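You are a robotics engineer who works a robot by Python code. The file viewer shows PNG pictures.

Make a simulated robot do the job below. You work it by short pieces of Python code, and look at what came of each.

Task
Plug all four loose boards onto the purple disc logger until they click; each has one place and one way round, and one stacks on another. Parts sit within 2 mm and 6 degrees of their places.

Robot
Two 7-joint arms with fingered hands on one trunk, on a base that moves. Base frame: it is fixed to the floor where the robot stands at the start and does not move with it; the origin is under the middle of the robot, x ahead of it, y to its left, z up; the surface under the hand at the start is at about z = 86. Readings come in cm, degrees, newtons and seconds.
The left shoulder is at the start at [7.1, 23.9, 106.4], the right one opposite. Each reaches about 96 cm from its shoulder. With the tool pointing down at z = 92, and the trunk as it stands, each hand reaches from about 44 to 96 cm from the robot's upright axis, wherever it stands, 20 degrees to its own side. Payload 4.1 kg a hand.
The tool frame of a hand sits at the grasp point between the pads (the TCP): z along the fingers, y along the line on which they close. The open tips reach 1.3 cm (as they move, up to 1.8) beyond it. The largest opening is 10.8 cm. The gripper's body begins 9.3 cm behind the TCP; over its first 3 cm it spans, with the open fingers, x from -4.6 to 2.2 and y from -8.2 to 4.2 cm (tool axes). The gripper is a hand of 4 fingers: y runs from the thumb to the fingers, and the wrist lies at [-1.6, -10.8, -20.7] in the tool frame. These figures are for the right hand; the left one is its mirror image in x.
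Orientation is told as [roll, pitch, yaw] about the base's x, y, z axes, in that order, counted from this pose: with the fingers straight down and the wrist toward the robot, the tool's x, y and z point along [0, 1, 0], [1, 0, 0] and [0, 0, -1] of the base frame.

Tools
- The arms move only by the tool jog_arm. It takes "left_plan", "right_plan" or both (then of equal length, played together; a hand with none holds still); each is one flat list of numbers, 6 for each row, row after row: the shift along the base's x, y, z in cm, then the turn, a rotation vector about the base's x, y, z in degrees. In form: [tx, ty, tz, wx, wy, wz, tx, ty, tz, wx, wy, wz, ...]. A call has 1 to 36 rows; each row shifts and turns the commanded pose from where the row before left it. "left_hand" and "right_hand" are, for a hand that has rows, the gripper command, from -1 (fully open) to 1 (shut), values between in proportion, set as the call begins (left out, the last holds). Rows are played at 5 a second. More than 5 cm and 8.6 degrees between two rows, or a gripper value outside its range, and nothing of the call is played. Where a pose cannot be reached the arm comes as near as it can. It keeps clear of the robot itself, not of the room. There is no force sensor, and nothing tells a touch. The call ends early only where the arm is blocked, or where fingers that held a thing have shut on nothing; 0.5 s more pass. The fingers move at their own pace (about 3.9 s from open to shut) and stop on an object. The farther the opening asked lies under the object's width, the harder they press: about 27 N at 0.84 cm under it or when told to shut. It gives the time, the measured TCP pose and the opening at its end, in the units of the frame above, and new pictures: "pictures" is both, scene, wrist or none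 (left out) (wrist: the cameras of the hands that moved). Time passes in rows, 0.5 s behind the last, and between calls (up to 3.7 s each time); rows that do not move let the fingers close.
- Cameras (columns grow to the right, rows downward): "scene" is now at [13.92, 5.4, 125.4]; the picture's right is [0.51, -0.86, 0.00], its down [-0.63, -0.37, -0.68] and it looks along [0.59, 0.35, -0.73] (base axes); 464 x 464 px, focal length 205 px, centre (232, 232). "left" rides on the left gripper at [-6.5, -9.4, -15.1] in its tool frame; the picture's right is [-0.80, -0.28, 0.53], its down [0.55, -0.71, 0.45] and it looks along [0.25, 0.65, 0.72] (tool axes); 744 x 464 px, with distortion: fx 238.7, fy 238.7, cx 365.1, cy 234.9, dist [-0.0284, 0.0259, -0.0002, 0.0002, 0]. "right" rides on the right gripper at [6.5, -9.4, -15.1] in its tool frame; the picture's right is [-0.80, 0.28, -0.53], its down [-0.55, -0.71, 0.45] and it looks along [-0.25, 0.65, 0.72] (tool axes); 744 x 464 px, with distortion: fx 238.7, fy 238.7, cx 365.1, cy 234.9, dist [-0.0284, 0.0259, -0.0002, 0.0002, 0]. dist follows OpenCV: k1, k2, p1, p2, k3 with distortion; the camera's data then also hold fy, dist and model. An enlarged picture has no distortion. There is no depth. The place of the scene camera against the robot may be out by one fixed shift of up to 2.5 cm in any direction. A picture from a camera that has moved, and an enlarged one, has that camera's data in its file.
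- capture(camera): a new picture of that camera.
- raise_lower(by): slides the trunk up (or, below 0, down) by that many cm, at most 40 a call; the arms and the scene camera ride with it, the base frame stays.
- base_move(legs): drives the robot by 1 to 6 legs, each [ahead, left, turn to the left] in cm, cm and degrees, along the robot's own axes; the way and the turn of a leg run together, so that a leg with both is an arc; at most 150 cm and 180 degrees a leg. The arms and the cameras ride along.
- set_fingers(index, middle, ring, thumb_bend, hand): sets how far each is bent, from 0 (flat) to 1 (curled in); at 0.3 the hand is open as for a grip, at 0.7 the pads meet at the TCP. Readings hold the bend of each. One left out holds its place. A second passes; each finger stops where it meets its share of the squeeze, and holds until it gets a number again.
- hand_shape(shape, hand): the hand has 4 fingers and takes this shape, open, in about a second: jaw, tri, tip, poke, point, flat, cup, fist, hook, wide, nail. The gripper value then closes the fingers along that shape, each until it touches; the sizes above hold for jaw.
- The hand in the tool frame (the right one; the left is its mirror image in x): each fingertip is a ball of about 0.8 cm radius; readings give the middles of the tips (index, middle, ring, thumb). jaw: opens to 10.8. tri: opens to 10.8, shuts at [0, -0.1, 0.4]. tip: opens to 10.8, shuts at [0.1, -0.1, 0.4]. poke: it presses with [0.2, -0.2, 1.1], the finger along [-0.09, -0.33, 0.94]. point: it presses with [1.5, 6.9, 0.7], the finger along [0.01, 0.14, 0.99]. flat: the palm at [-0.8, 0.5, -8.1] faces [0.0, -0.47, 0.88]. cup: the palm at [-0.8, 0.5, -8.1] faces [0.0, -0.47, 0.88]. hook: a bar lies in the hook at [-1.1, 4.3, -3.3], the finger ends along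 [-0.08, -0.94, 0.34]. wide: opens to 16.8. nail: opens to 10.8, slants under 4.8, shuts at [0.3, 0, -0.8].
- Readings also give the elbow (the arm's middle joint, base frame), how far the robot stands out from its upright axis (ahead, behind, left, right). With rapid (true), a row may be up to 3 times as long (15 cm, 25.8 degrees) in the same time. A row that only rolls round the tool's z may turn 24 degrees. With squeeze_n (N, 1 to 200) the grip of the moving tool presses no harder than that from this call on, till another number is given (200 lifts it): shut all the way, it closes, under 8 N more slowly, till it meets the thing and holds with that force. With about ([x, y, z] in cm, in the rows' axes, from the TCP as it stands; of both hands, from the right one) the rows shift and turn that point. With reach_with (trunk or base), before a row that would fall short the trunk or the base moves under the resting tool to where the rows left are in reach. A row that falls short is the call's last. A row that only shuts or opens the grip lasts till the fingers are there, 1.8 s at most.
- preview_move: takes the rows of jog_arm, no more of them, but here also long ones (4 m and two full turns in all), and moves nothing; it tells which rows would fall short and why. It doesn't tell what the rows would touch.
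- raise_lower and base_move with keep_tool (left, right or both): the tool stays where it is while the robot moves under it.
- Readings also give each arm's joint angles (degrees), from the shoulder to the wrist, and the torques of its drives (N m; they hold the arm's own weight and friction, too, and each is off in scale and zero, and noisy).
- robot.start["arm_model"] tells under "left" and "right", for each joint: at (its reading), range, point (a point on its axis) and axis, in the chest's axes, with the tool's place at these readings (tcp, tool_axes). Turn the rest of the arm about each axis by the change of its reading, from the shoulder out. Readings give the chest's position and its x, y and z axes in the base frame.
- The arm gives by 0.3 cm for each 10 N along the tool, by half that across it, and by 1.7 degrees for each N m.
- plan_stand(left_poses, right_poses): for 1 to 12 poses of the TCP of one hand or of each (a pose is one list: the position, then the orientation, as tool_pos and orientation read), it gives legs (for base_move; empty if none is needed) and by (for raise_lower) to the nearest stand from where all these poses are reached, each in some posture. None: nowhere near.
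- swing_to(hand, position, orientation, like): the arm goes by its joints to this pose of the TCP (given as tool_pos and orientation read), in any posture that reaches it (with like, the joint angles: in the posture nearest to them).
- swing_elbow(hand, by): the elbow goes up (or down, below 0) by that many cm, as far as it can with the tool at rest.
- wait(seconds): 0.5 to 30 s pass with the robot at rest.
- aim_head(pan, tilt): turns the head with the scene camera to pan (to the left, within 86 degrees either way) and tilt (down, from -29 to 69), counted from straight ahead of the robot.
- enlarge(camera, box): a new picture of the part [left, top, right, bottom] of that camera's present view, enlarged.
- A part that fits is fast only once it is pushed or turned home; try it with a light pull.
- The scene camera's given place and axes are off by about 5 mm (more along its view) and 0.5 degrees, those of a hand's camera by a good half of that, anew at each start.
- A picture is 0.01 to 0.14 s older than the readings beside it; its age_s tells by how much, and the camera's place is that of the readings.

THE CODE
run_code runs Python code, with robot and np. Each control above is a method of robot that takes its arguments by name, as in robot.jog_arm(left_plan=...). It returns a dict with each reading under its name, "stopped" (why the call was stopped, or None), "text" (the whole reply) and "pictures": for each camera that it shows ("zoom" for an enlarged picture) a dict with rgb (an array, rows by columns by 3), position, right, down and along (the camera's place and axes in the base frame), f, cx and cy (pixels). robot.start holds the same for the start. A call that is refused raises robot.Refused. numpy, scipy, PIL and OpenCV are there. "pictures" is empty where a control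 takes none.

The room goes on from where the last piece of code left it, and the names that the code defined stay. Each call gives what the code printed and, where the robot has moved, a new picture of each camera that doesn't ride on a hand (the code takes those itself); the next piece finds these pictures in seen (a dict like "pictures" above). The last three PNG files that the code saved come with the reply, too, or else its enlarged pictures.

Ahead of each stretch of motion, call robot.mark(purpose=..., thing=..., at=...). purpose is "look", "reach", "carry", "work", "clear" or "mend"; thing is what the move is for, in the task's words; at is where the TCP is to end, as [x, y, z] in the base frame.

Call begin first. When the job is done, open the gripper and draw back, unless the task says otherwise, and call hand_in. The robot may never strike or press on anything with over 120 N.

Request:
begin()

```text
The code runs in /workdir/runs/start0.
t: 0.0
left_tool_pos: [40.65, 51.95, 116.94]
left_orientation: [0.0, 0.0, 0.0]
left_width: 10.73
left_shape: jaw
left_bend: [0.3, 0.3, 0.3, 0.3]
left_fingertips: [[-0.96, 6.09, 0.38], [1.0, 6.18, 0.4], [2.76, 6.14, 0.05], [0.71, -6.09, 0.14]]
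left_joint angles: [1.4, 93.7, 53.6, 117.8, 101.0, -104.4, 32.0]
left_joint torques: [6.48, 19.39, 6.6, -2.87, -0.94, 0.64, -0.02]
left_elbow: [9.06, 61.84, 111.33]
right_tool_pos: [47.97, 8.6, 116.02]
right_orientation: [0.0, 0.1, 0.0]
right_width: 10.76
right_shape: jaw
right_bend: [0.3, 0.3, 0.3, 0.3]
right_fingertips: [[0.9, 6.07, 0.33], [-1.05, 6.23, 0.31], [-2.85, 6.2, -0.01], [-0.71, -6.13, 0.25]]
right_joint angles: [115.9, 33.0, -56.2, 92.9, -97.4, 107.3, -97.3]
right_joint torques: [17.57, 8.55, 8.93, -5.85, 0.11, -0.29, 0.13]
right_elbow: [42.02, -25.38, 129.03]
trunk travel left (down, up): [-57.1, 36.9]
robot x, y, heading: [0.06, 0.17, -0.2]
stands out: [56.2, 28.9, 69.3, 31.9]
chest position: [0.28, 0.19, 106.31]
chest axes: [[1.0, 0.0, -0.0029], [0.0, 1.0, -0.0023], [0.0029, 0.0023, 1.0]]
head pan, tilt: [30.9, 46.6]
at 0 s; pictures: scene
```

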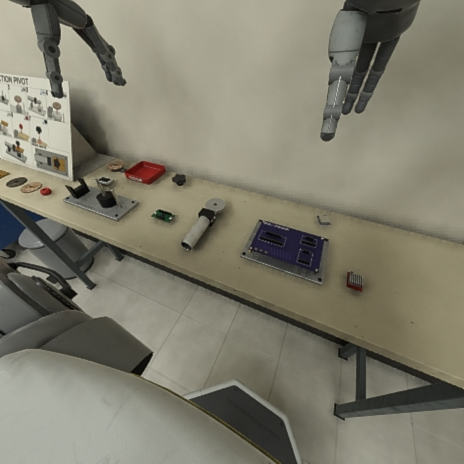

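```python
print(robot.start.keys())
print(robot.start['text'])
from PIL import Image
def save(p,name):
    Image.fromarray(p['rgb']).save(name)
p=robot.start['pictures']['scene']
print({k:v for k,v in p.items() if k!='rgb'})
r=robot.enlarge(camera='scene',box=[230,190,380,320])
print(r['text']); z=r['pictures']['zoom']; print({k:v for k,v in z.items() if k!='rgb'}, z['rgb'].shape)
save(z,'a.png')
r=robot.enlarge(camera='scene',box=[100,140,250,270]); save(r['pictures']['zoom'],'b.png')
r=robot.enlarge(camera='scene',box=[0,120,150,250]); save(r['pictures']['zoom'],'c.png')
```

```text
dict_keys(['stopped', 'text', 't', 'left_tool_pos', 'left_orientation', 'left_width', 'left_shape', 'left_bend', 'left_fingertips', 'left_joint angles', 'left_joint torques', 'left_elbow', 'right_tool_pos', 'right_orientation', 'right_width', 'right_shape', 'right_bend', 'right_fingertips', 'right_joint angles', 'right_joint torques', 'right_elbow', 'trunk travel left (down, up)', 'robot x, y, heading', 'stands out', 'chest position', 'chest axes', 'head pan, tilt', 'pictures', 'arm_model'])
t: 0.0
left_tool_pos: [40.65, 51.95, 116.94]
left_orientation: [0.0, 0.0, 0.0]
left_width: 10.73
left_shape: jaw
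left_bend: [0.3, 0.3, 0.3, 0.3]
left_fingertips: [[-0.96, 6.09, 0.38], [1.0, 6.18, 0.4], [2.76, 6.14, 0.05], [0.71, -6.09, 0.14]]
left_joint angles: [1.4, 93.7, 53.6, 117.8, 101.0, -104.4, 32.0]
left_joint torques: [6.48, 19.39, 6.6, -2.87, -0.94, 0.64, -0.02]
left_elbow: [9.06, 61.84, 111.33]
right_tool_pos: [47.97, 8.6, 116.02]
right_orientation: [0.0, 0.1, 0.0]
right_width: 10.76
right_shape: jaw
right_bend: [0.3, 0.3, 0.3, 0.3]
right_fingertips: [[0.9, 6.07, 0.33], [-1.05, 6.23, 0.31], [-2.85, 6.2, -0.01], [-0.71, -6.13, 0.25]]
right_joint angles: [115.9, 33.0, -56.2, 92.9, -97.4, 107.3, -97.3]
right_joint torques: [17.57, 8.55, 8.93, -5.85, 0.11, -0.29, 0.13]
right_elbow: [42.02, -25.38, 129.03]
trunk travel left (down, up): [-57.1, 36.9]
robot x, y, heading: [0.06, 0.17, -0.2]
stands out: [56.2, 28.9, 69.3, 31.9]
chest position: [0.28, 0.19, 106.31]
chest axes: [[1.0, 0.0, -0.0029], [0.0, 1.0, -0.0023], [0.0029, 0.0023, 1.0]]
head pan, tilt: [30.9, 46.6]
{'position': array([ 13.92,   5.4 , 125.4 ]), 'right': array([ 5.128e-01, -8.585e-01,  5.000e-04]), 'down': array([-0.6255, -0.374 , -0.6848]), 'along': array([ 0.588 ,  0.3509, -0.7288]), 'f': 205.4, 'cx': 232.0, 'cy': 232.0, 'age_s': 0.08}
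3.09 times; it has an f, cx and cy of its own
{'position': array([ 13.92,   5.4 , 125.4 ]), 'right': array([ 5.128e-01, -8.585e-01,  5.000e-04]), 'down': array([-0.6255, -0.374 , -0.6848]), 'along': array([ 0.588 ,  0.3509, -0.7288]), 'f': 635.4, 'cx': 6.2, 'cy': 160.9, 'age_s': 0.08} (464, 464, 3)
at 0 s; pictures: a.png, b.png, c.png
```

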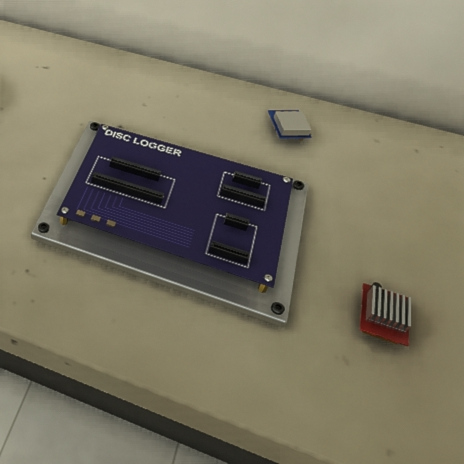

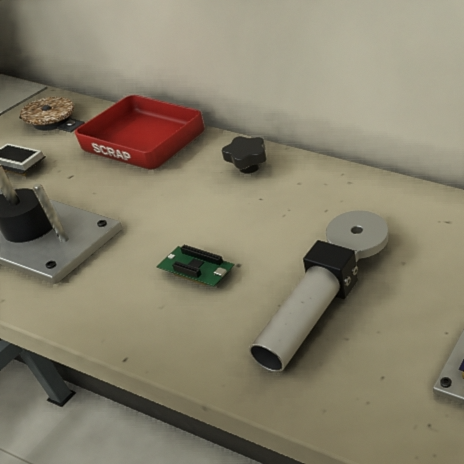

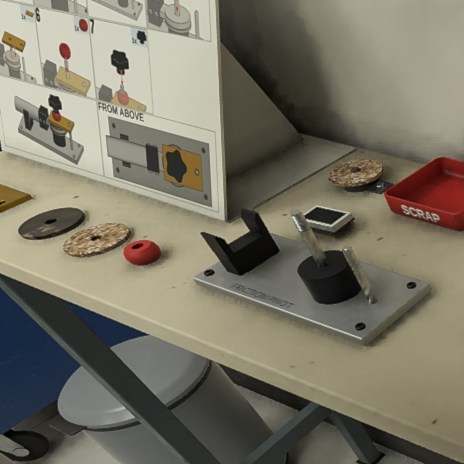

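```python
def zoom(cam,box,name):
    r=robot.enlarge(camera=cam,box=box); z=r['pictures']['zoom']; 
    im=Image.fromarray(z['rgb']); im=im.resize((im.width*2,im.height*2),Image.LANCZOS); im.save(name); return z
z1=zoom('scene',[240,205,330,295],'a.png')
z2=zoom('scene',[140,192,188,240],'b.png')
z3=zoom('scene',[85,150,135,200],'c.png')
```

```text
at 0 s; pictures: a.png, b.png, c.png
```

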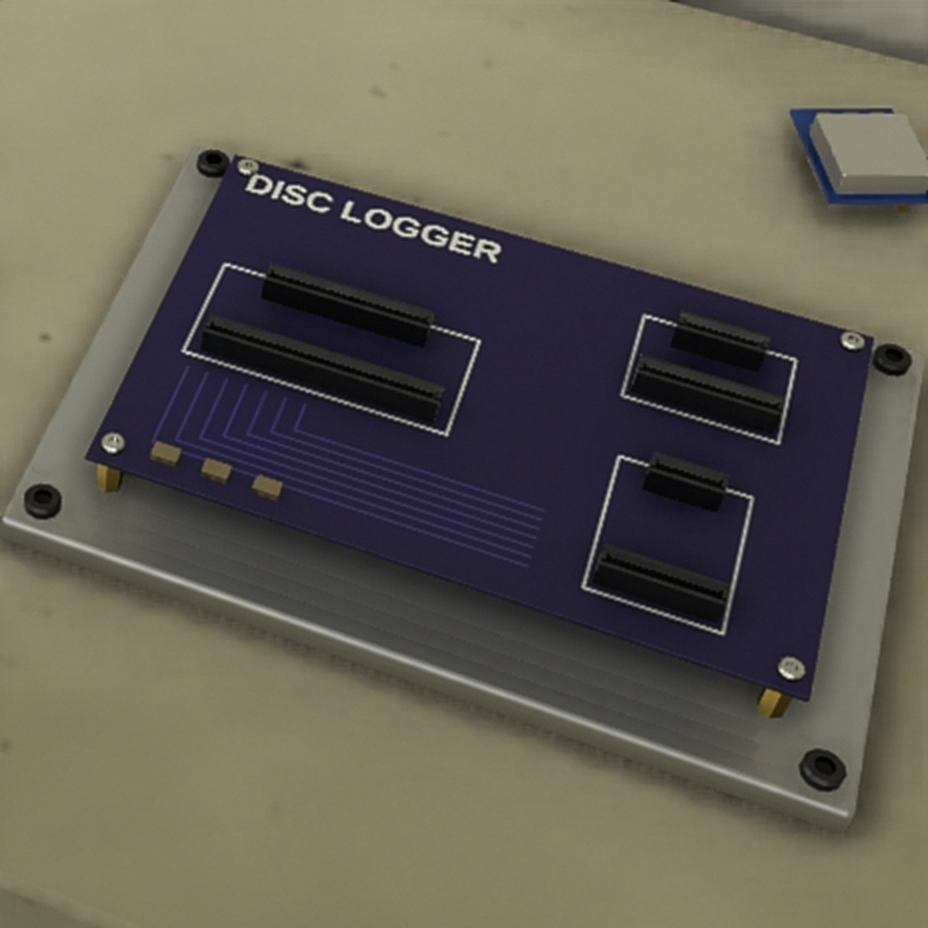

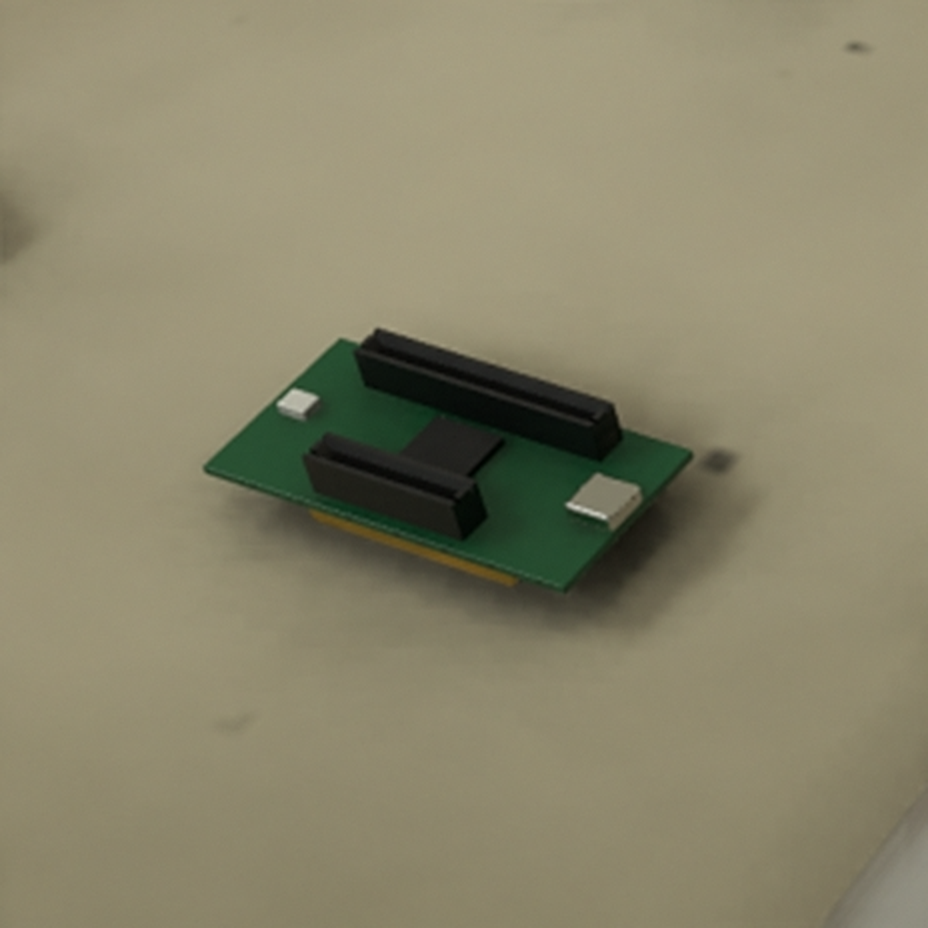

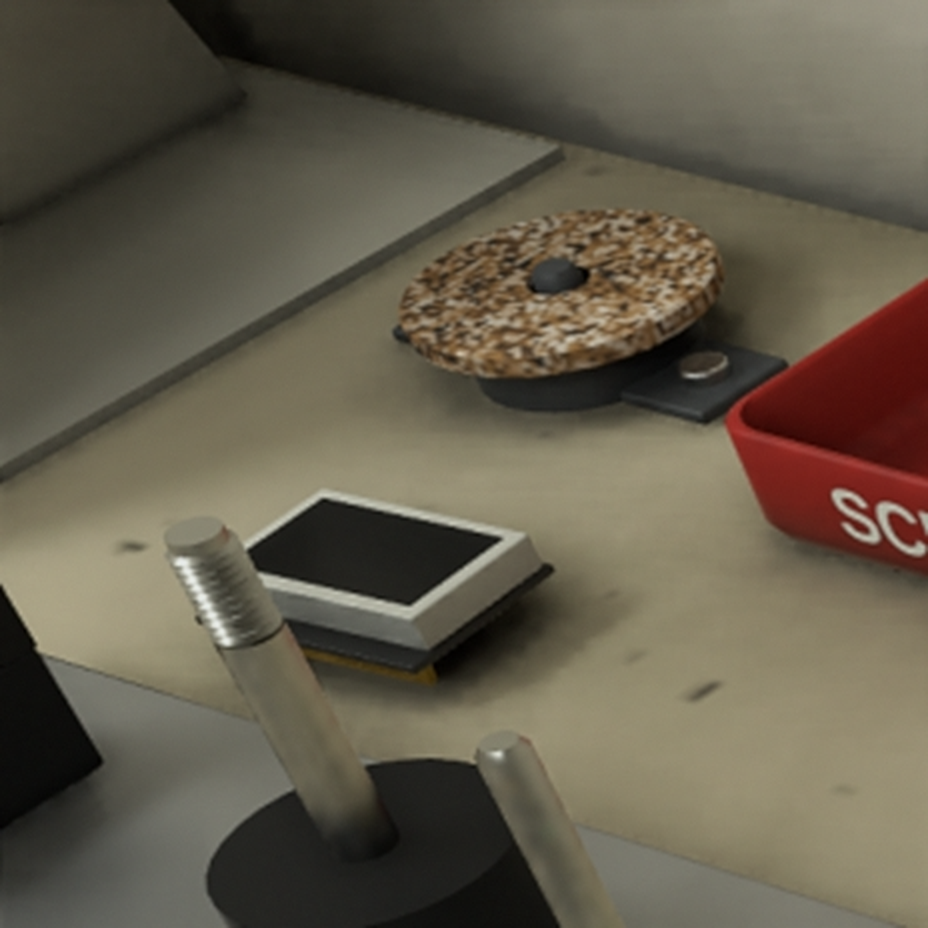

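```python
z4=zoom('scene',[304,200,344,240],'a.png')
z5=zoom('scene',[335,260,375,300],'b.png')
z6=zoom('scene',[330,200,464,334],'c.png')
```

```text
at 0 s; pictures: a.png, b.png, c.png
```

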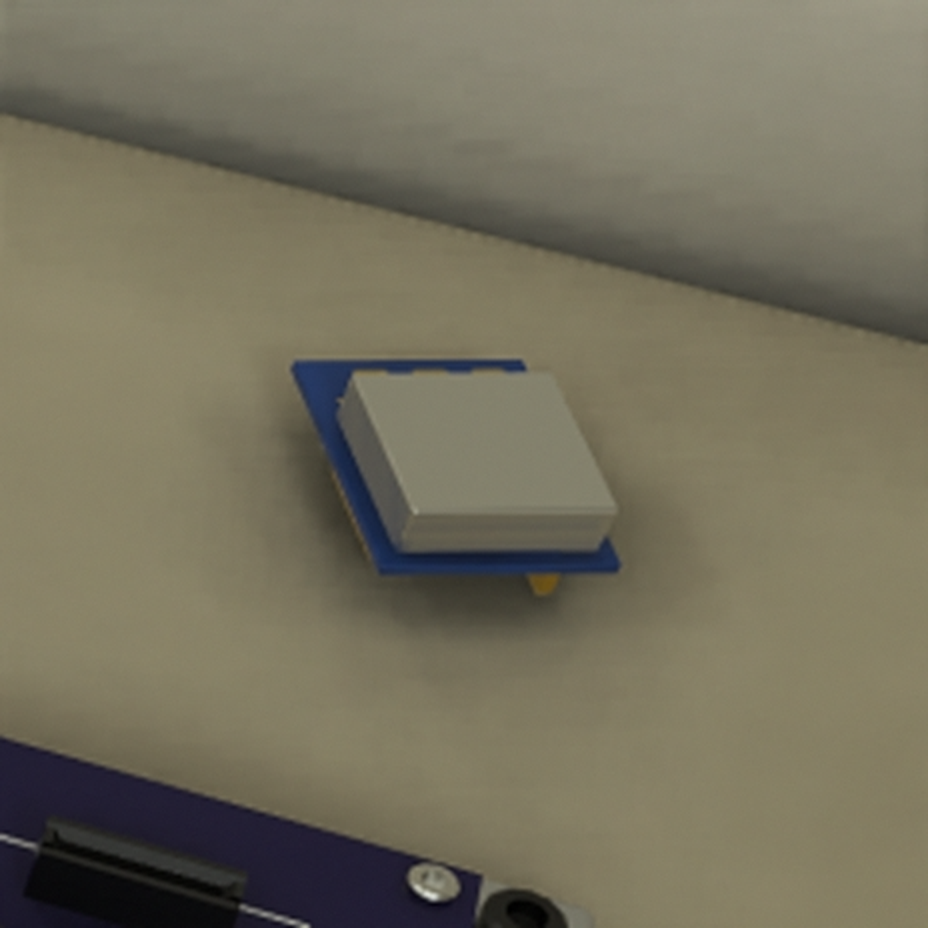

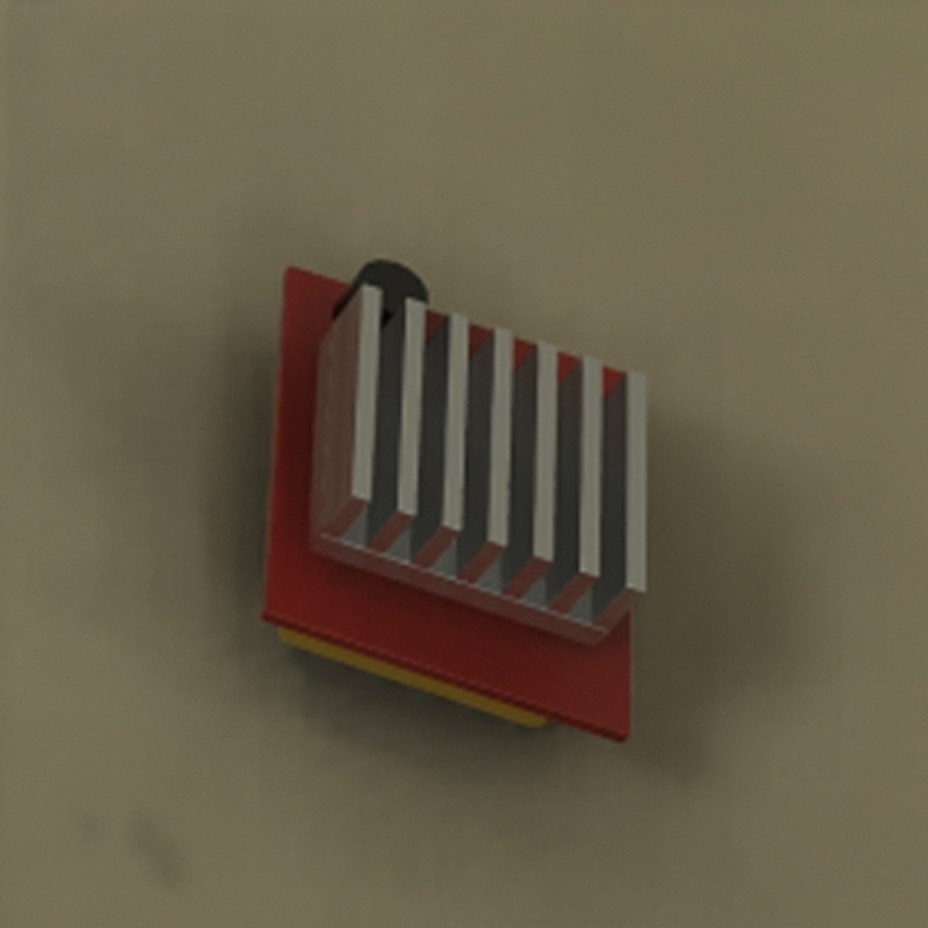

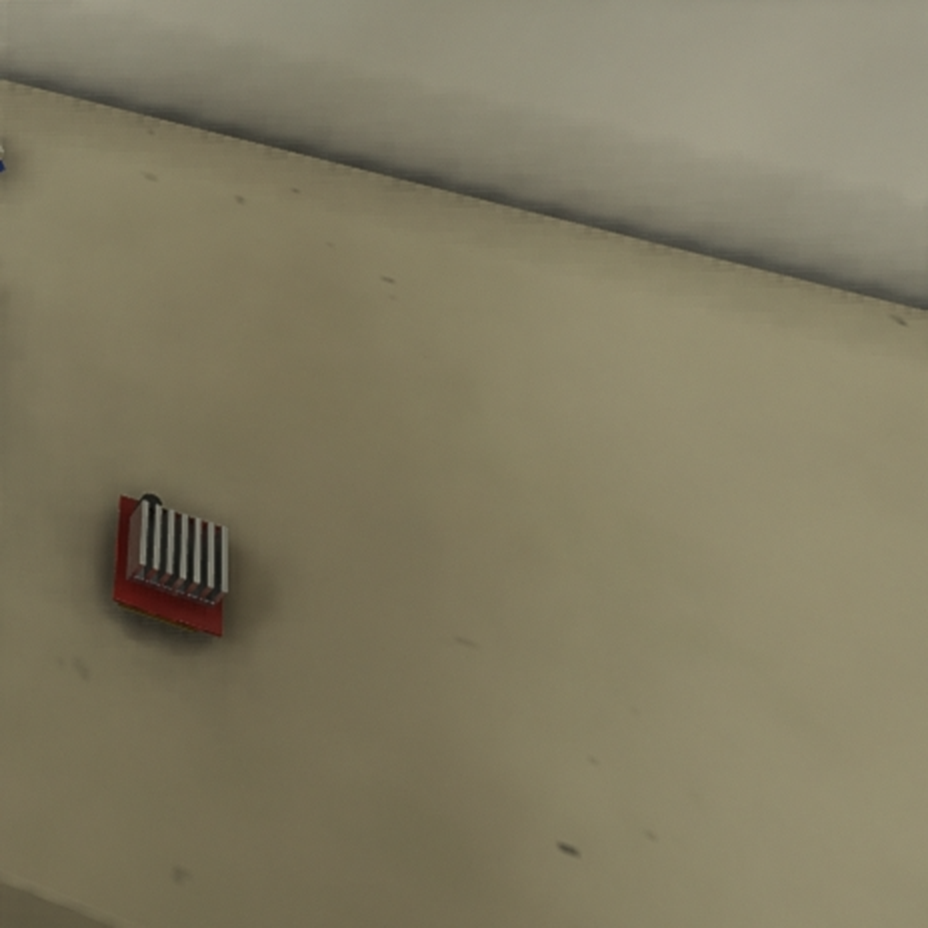

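```python
L0=robot.capture(camera='left')['pictures']['left']; R0=robot.capture(camera='right')['pictures']['right']
for p in (L0,R0): print({k:v for k,v in p.items() if k!='rgb'})
def save2(p,name,s=2):
    im=Image.fromarray(p['rgb']); im=im.resize((int(im.width*s),int(im.height*s)),Image.LANCZOS); im.save(name)
save2(L0,'a.png'); save2(R0,'b.png')
print(robot.start['arm_model'])
```

```text
{'position': array([ 31.39,  45.43, 132.  ]), 'right': array([-0.2835, -0.7981, -0.5317]), 'down': array([-0.7067,  0.5486, -0.4468]), 'along': array([ 0.6483,  0.2491, -0.7195]), 'f': 238.7, 'cx': 365.1, 'cy': 234.9, 'fy': 238.7, 'dist': array([-0.0284,  0.0259, -0.0002,  0.0002,  0.    ]), 'model': 'radial', 'age_s': 0.064}
{'position': array([ 38.74,  15.12, 131.07]), 'right': array([ 0.2839, -0.7977,  0.5321]), 'down': array([-0.7063, -0.5493, -0.4466]), 'along': array([ 0.6485, -0.249 , -0.7194]), 'f': 238.7, 'cx': 365.1, 'cy': 234.9, 'fy': 238.7, 'dist': array([-0.0284,  0.0259, -0.0002,  0.0002,  0.    ]), 'model': 'radial', 'age_s': 0.083}
{'left': {'at': [1.42, 93.73, 53.61, 117.76, 100.96, -104.38, 32.05], 'range': [[-66.0, 170.0], [-23.0, 147.0], [-147.0, 147.0], [2.0, 144.0], [-164.0, 164.0], [-115.0, 115.0], [-172.0, 172.0]], 'point': [[6.69, 16.32, 0.09], [6.74, 23.68, 0.1], [6.81, 35.14, 0.88], [8.76, 61.7, 5.27], [14.92, 58.94, 13.98], [28.96, 52.86, 31.66], [32.3, 52.88, 27.28]], 'axis': [[0.0009, -0.9547, -0.2977], [0.9996, -0.0074, 0.0267], [-0.0056, -0.9977, -0.0675], [0.8208, 0.034, -0.5702], [-0.5029, 0.5165, -0.6931], [-0.4221, -0.8465, -0.3245], [-0.6057, -0.003, 0.7957]], 'slides': [False, False, False, False, False, False, False], 'tcp': [39.89, 51.32, 11.01], 'tool_axes': [[-0.0001, 1.0, 0.0037], [1.0, 0.0, 0.0049], [0.0049, 0.0037, -1.0]]}, 'right': {'at':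 [115.91, 32.97, -56.24, 92.85, -97.4, 107.27, -97.28], 'range': [[-66.0, 170.0], [-23.0, 147.0], [-147.0, 147.0], [2.0, 144.0], [-164.0, 164.0], [-115.0, 115.0], [-172.0, 172.0]], 'point': [[6.69, -16.81, 0.01], [8.64, -23.25, 2.99], [18.56, -24.82, 8.55], [41.6, -25.51, 22.59], [43.43, -15.8, 27.48], [36.42, 6.28, 30.59], [39.75, 6.29, 26.21]], 'axis': [[-0.0009, -0.956, 0.2933], [0.4394, -0.2639, -0.8586], [0.8642, -0.1366, 0.4843], [-0.5015, -0.3112, 0.8072], [-0.0834, 0.9461, 0.3129], [-0.7894, 0.129, -0.6002], [0.6055, 0.0028, -0.7958]], 'slides': [False, False, False, False, False, False, False], 'tcp': [47.33, 7.97, 9.95], 'tool_axes': [[0.0001, 1.0, 0.0036], [1.0, -0.0001, 0.0047], [0.0047, 0.0036, -1.0]]}}
at 0 s; pictures: a.png, b.png
```

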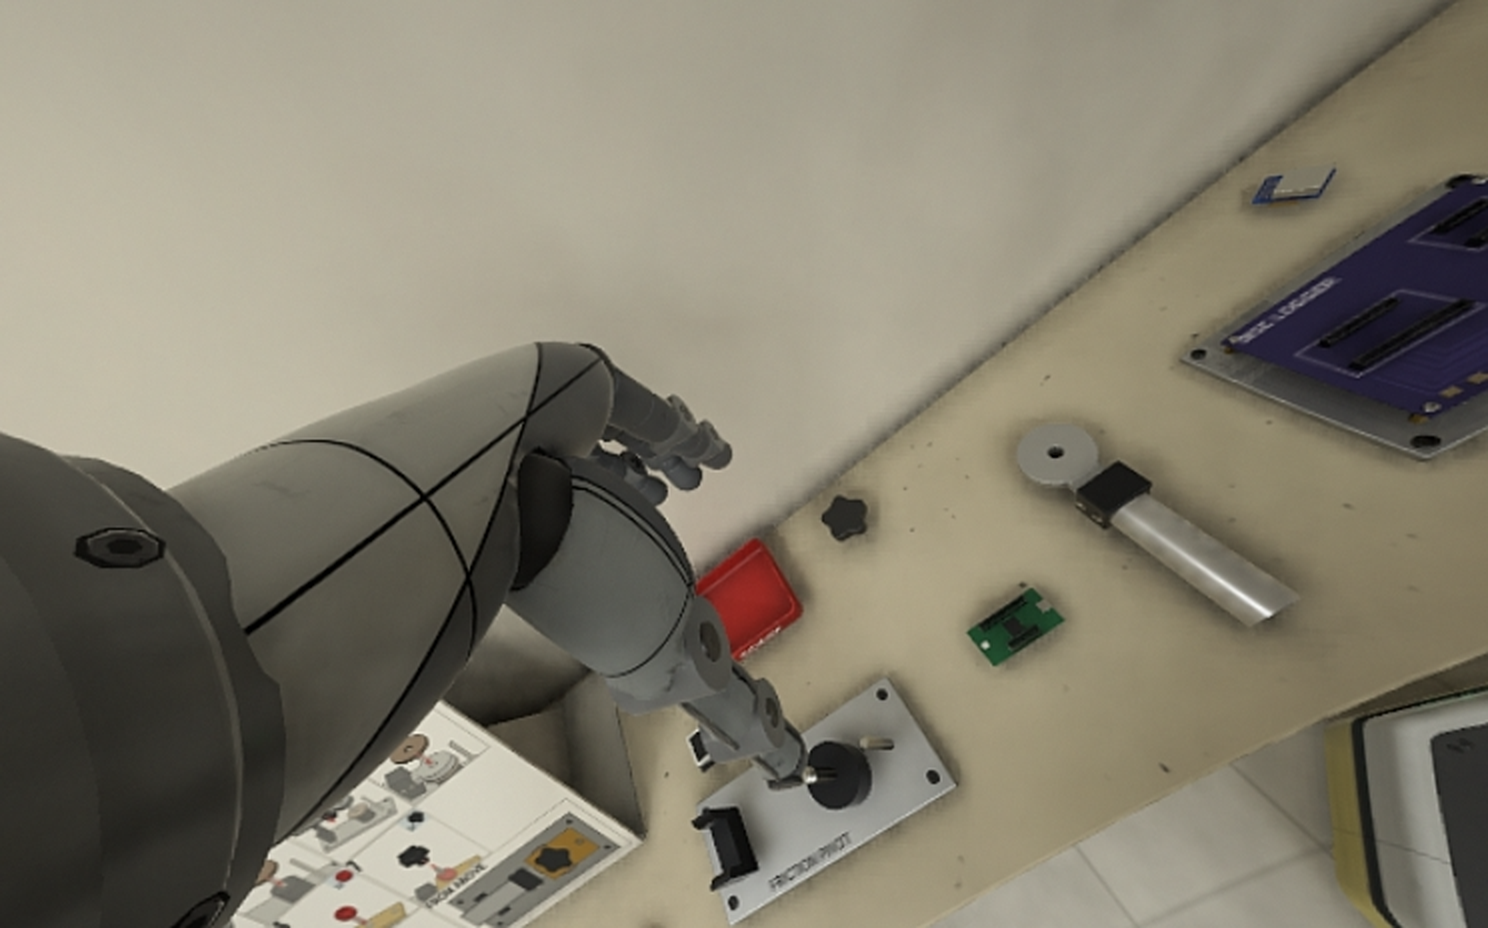

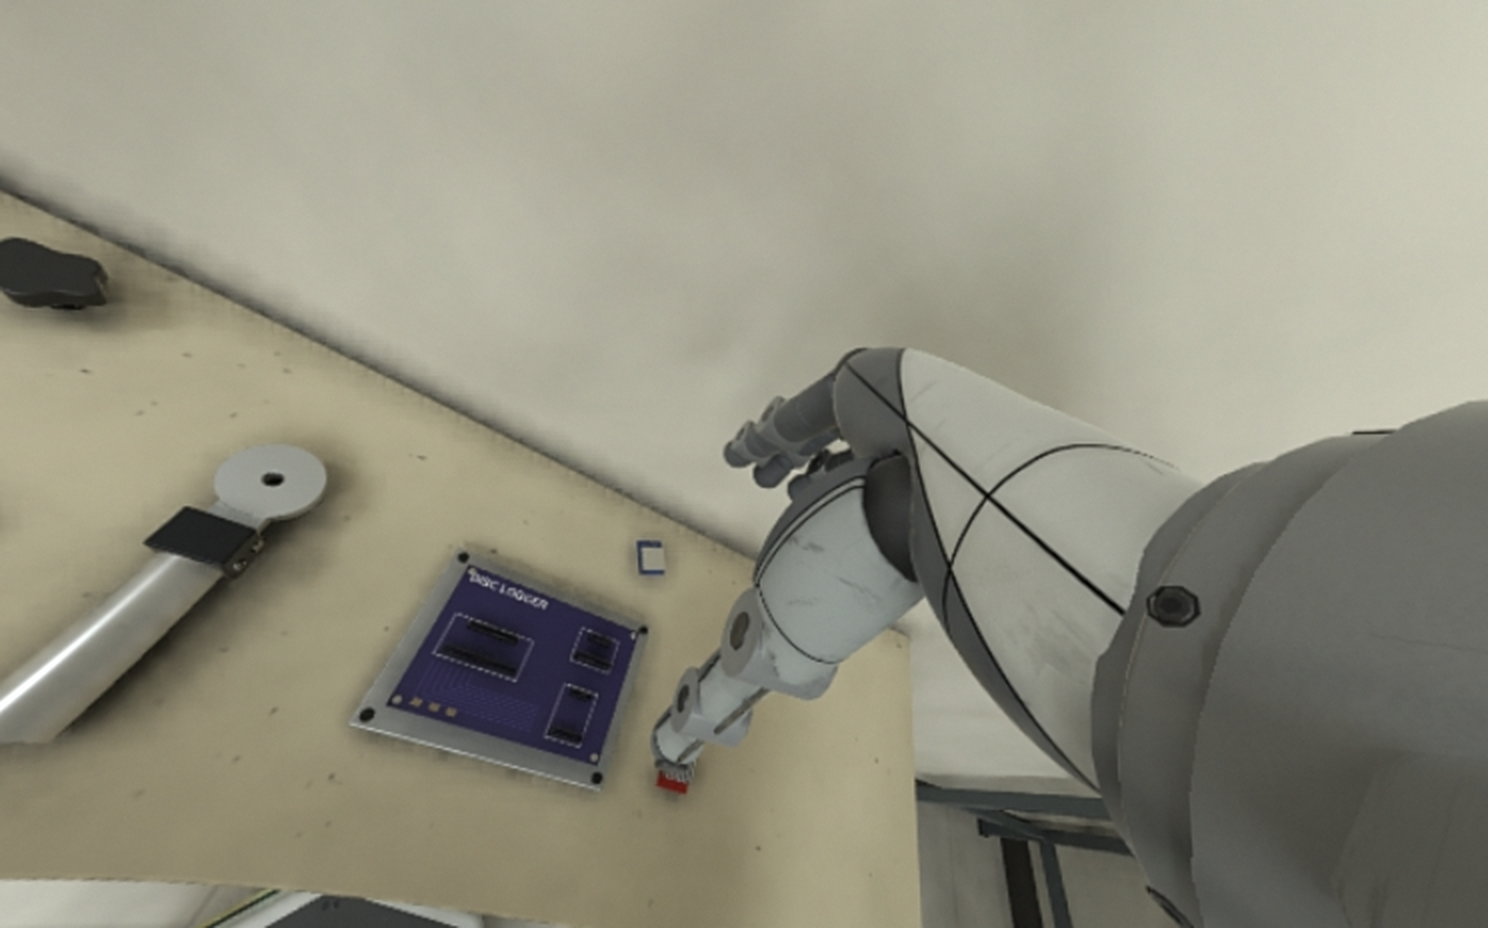

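```python
zr1=zoom('right',[165,260,345,410],'a.png')
zr2=zoom('right',[300,255,350,300],'b.png')
zl1=zoom('left',[475,280,545,345],'c.png')
for p in (zr1,zr2,zl1): print({k:v for k,v in p.items() if k!='rgb'},p['rgb'].shape)
```

```text
{'position': array([ 38.74,  15.12, 131.07]), 'right': array([ 0.2839, -0.7977,  0.5321]), 'down': array([-0.7063, -0.5493, -0.4466]), 'along': array([ 0.6485, -0.249 , -0.7194]), 'f': 728.2, 'cx': 710.0, 'cy': -76.8, 'age_s': 0.083} (462, 744, 3)
{'position': array([ 38.74,  15.12, 131.07]), 'right': array([ 0.2839, -0.7977,  0.5321]), 'down': array([-0.7063, -0.5493, -0.4466]), 'along': array([ 0.6485, -0.249 , -0.7194]), 'f': 2436.0, 'cx': 782.7, 'cy': -205.2, 'age_s': 0.083} (462, 744, 3)
{'position': array([ 31.39,  45.43, 132.  ]), 'right': array([-0.2835, -0.7981, -0.5317]), 'down': array([-0.7067,  0.5486, -0.4468]), 'along': array([ 0.6483,  0.2491, -0.7195]), 'f': 1680.9, 'cx': -655.2, 'cy': -319.6, 'age_s': 0.064} (462, 744, 3)
at 0 s; pictures: a.png, b.png, c.png
```

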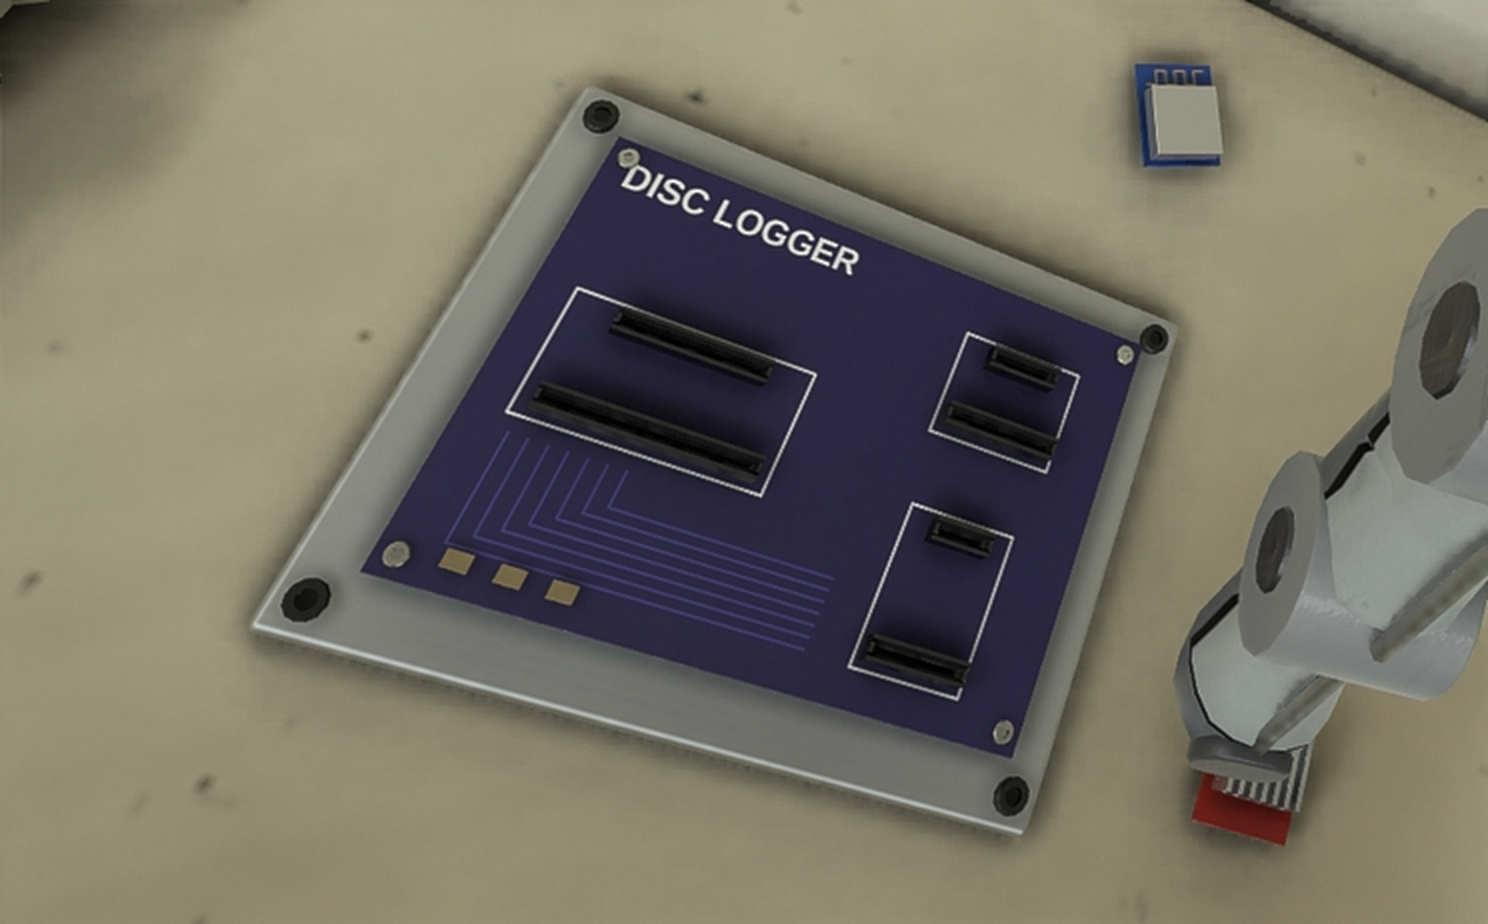

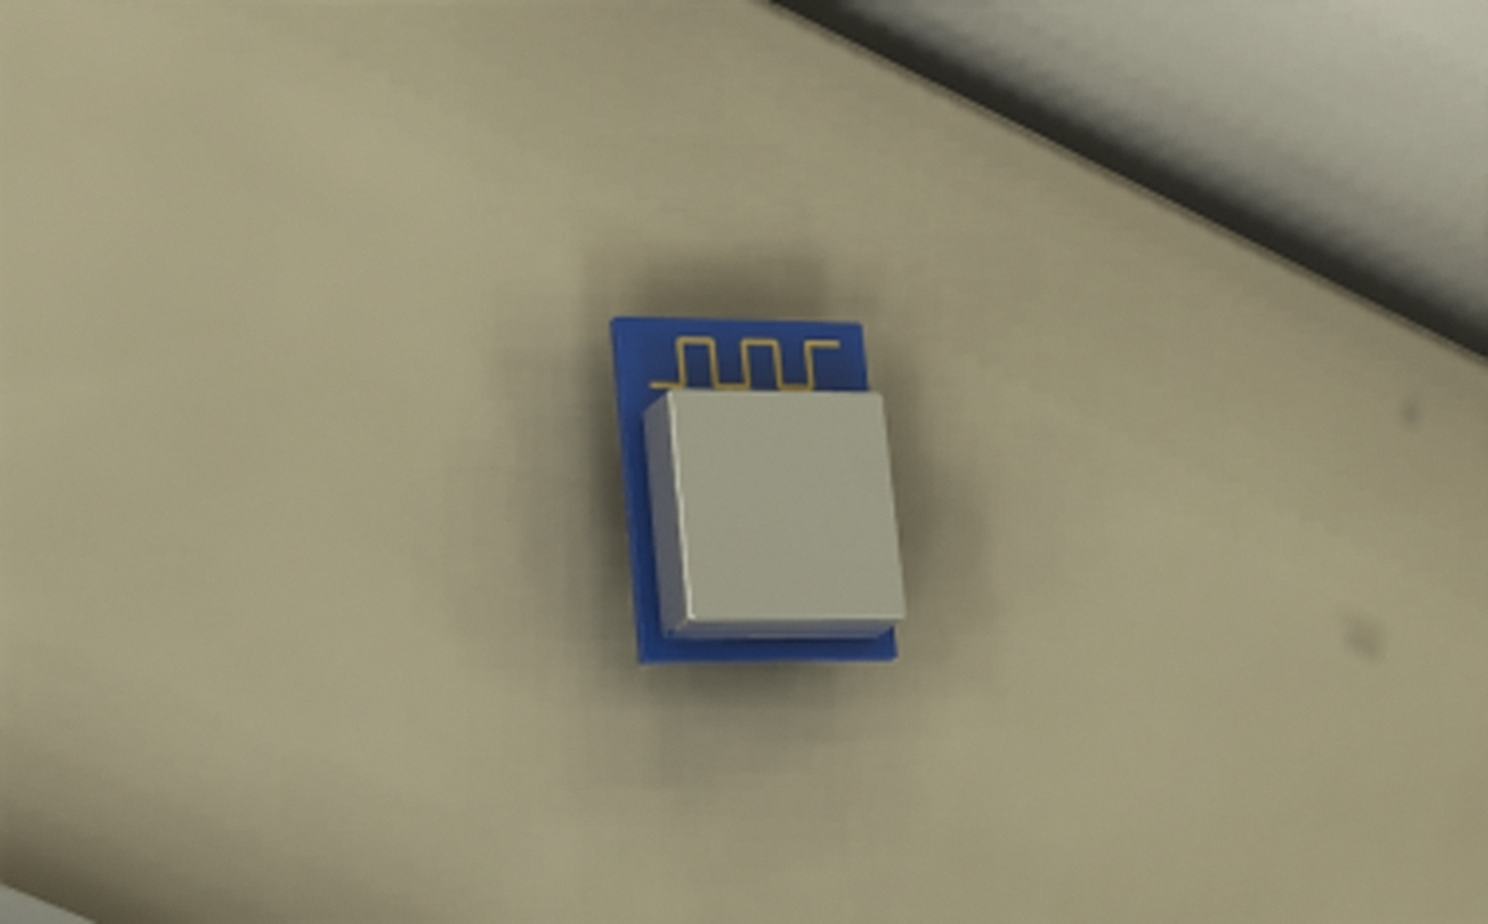

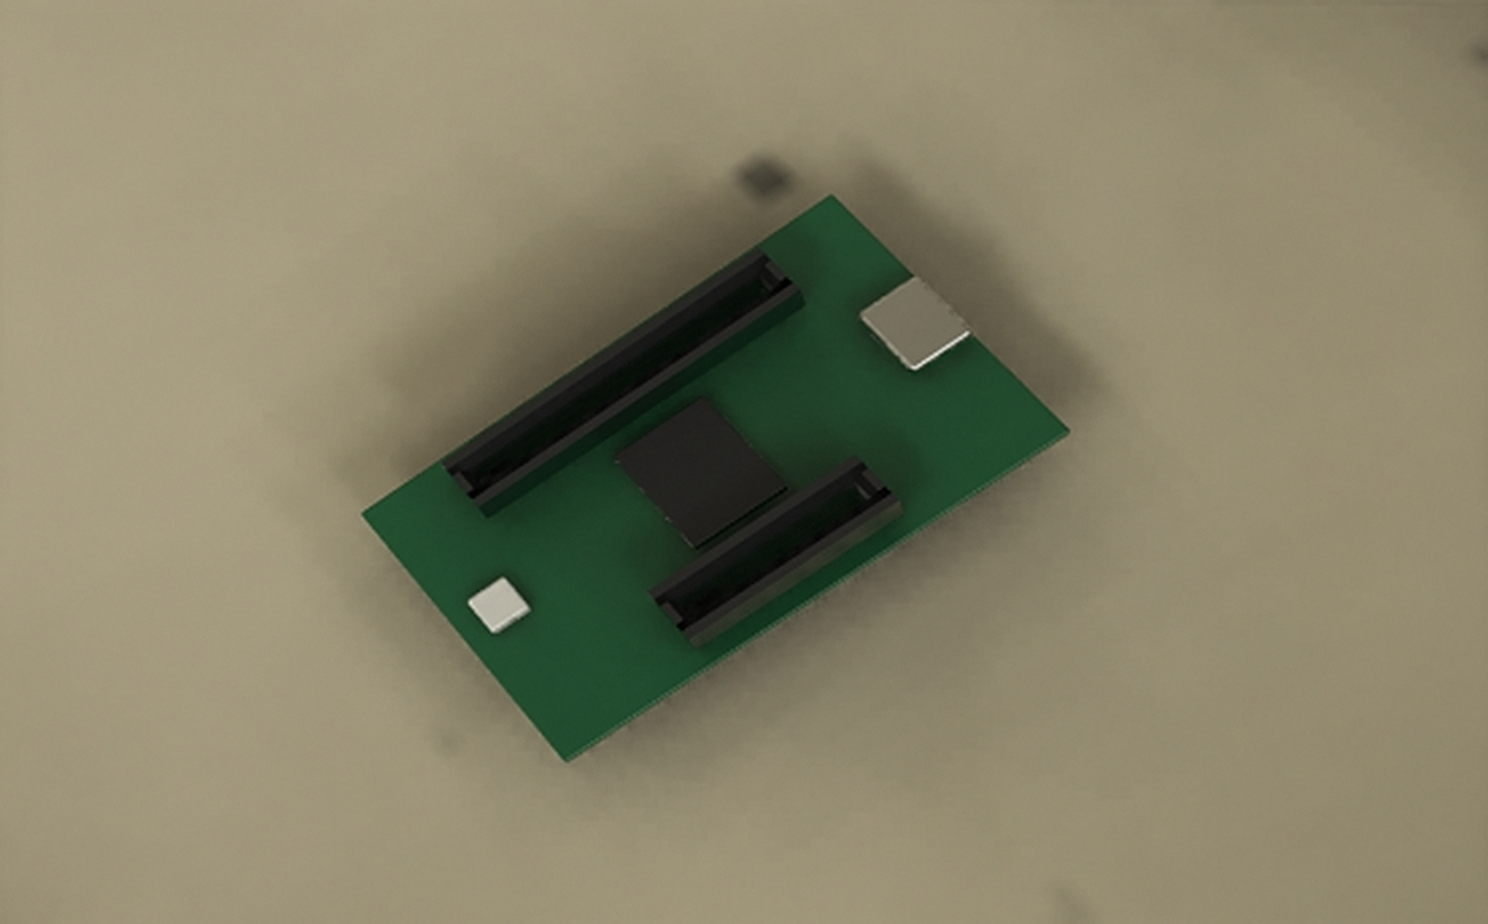

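```python
zl2=zoom('left',[580,75,744,240],'a.png')
zl3=zoom('left',[330,345,400,410],'b.png')
zl4=zoom('left',[615,72,680,115],'c.png')
def ray(p,U,V,s=2):
    u=U/s; v=V/s
    x=(u-p['cx'])/p['f']; y=(v-p['cy'])/p.get('fy',p['f'])
    if 'dist' in p and p['dist'] is not None:
        import cv2
        q=cv2.undistortPoints(np.array([[[x,y]]],float),np.eye(3),np.array(p['dist']))[0,0]; x,y=q
    d=p['right']*x+p['down']*y+p['along']
    return np.array(p['position'],float),d/np.linalg.norm(d)
def onz(p,U,V,z,s=2):
    o,d=ray(p,U,V,s); return o+d*(z-o[2])/d[2]
def tri(obs):
    A=np.zeros((3,3));b=np.zeros(3);R=[]
    for p,U,V in obs:
        o,d=ray(p,U,V);M=np.eye(3)-np.outer(d,d);A+=M;b+=M@o;R.append((o,M))
    X=np.linalg.solve(A,b); return X,[float(np.linalg.norm(M@(X-o))) for o,M in R]
def proj(p,X,s=2):
    X=np.asarray(X,float)-p['position']
    z=X@p['along']; return np.stack([(X@p['right']/z*p['f']+p['cx'])*s,(X@p['down']/z*p['f']+p['cy'])*s],-1)
np.set_printoptions(precision=3,suppress=True)
```

```text
at 0 s; pictures: a.png, b.png, c.png
```

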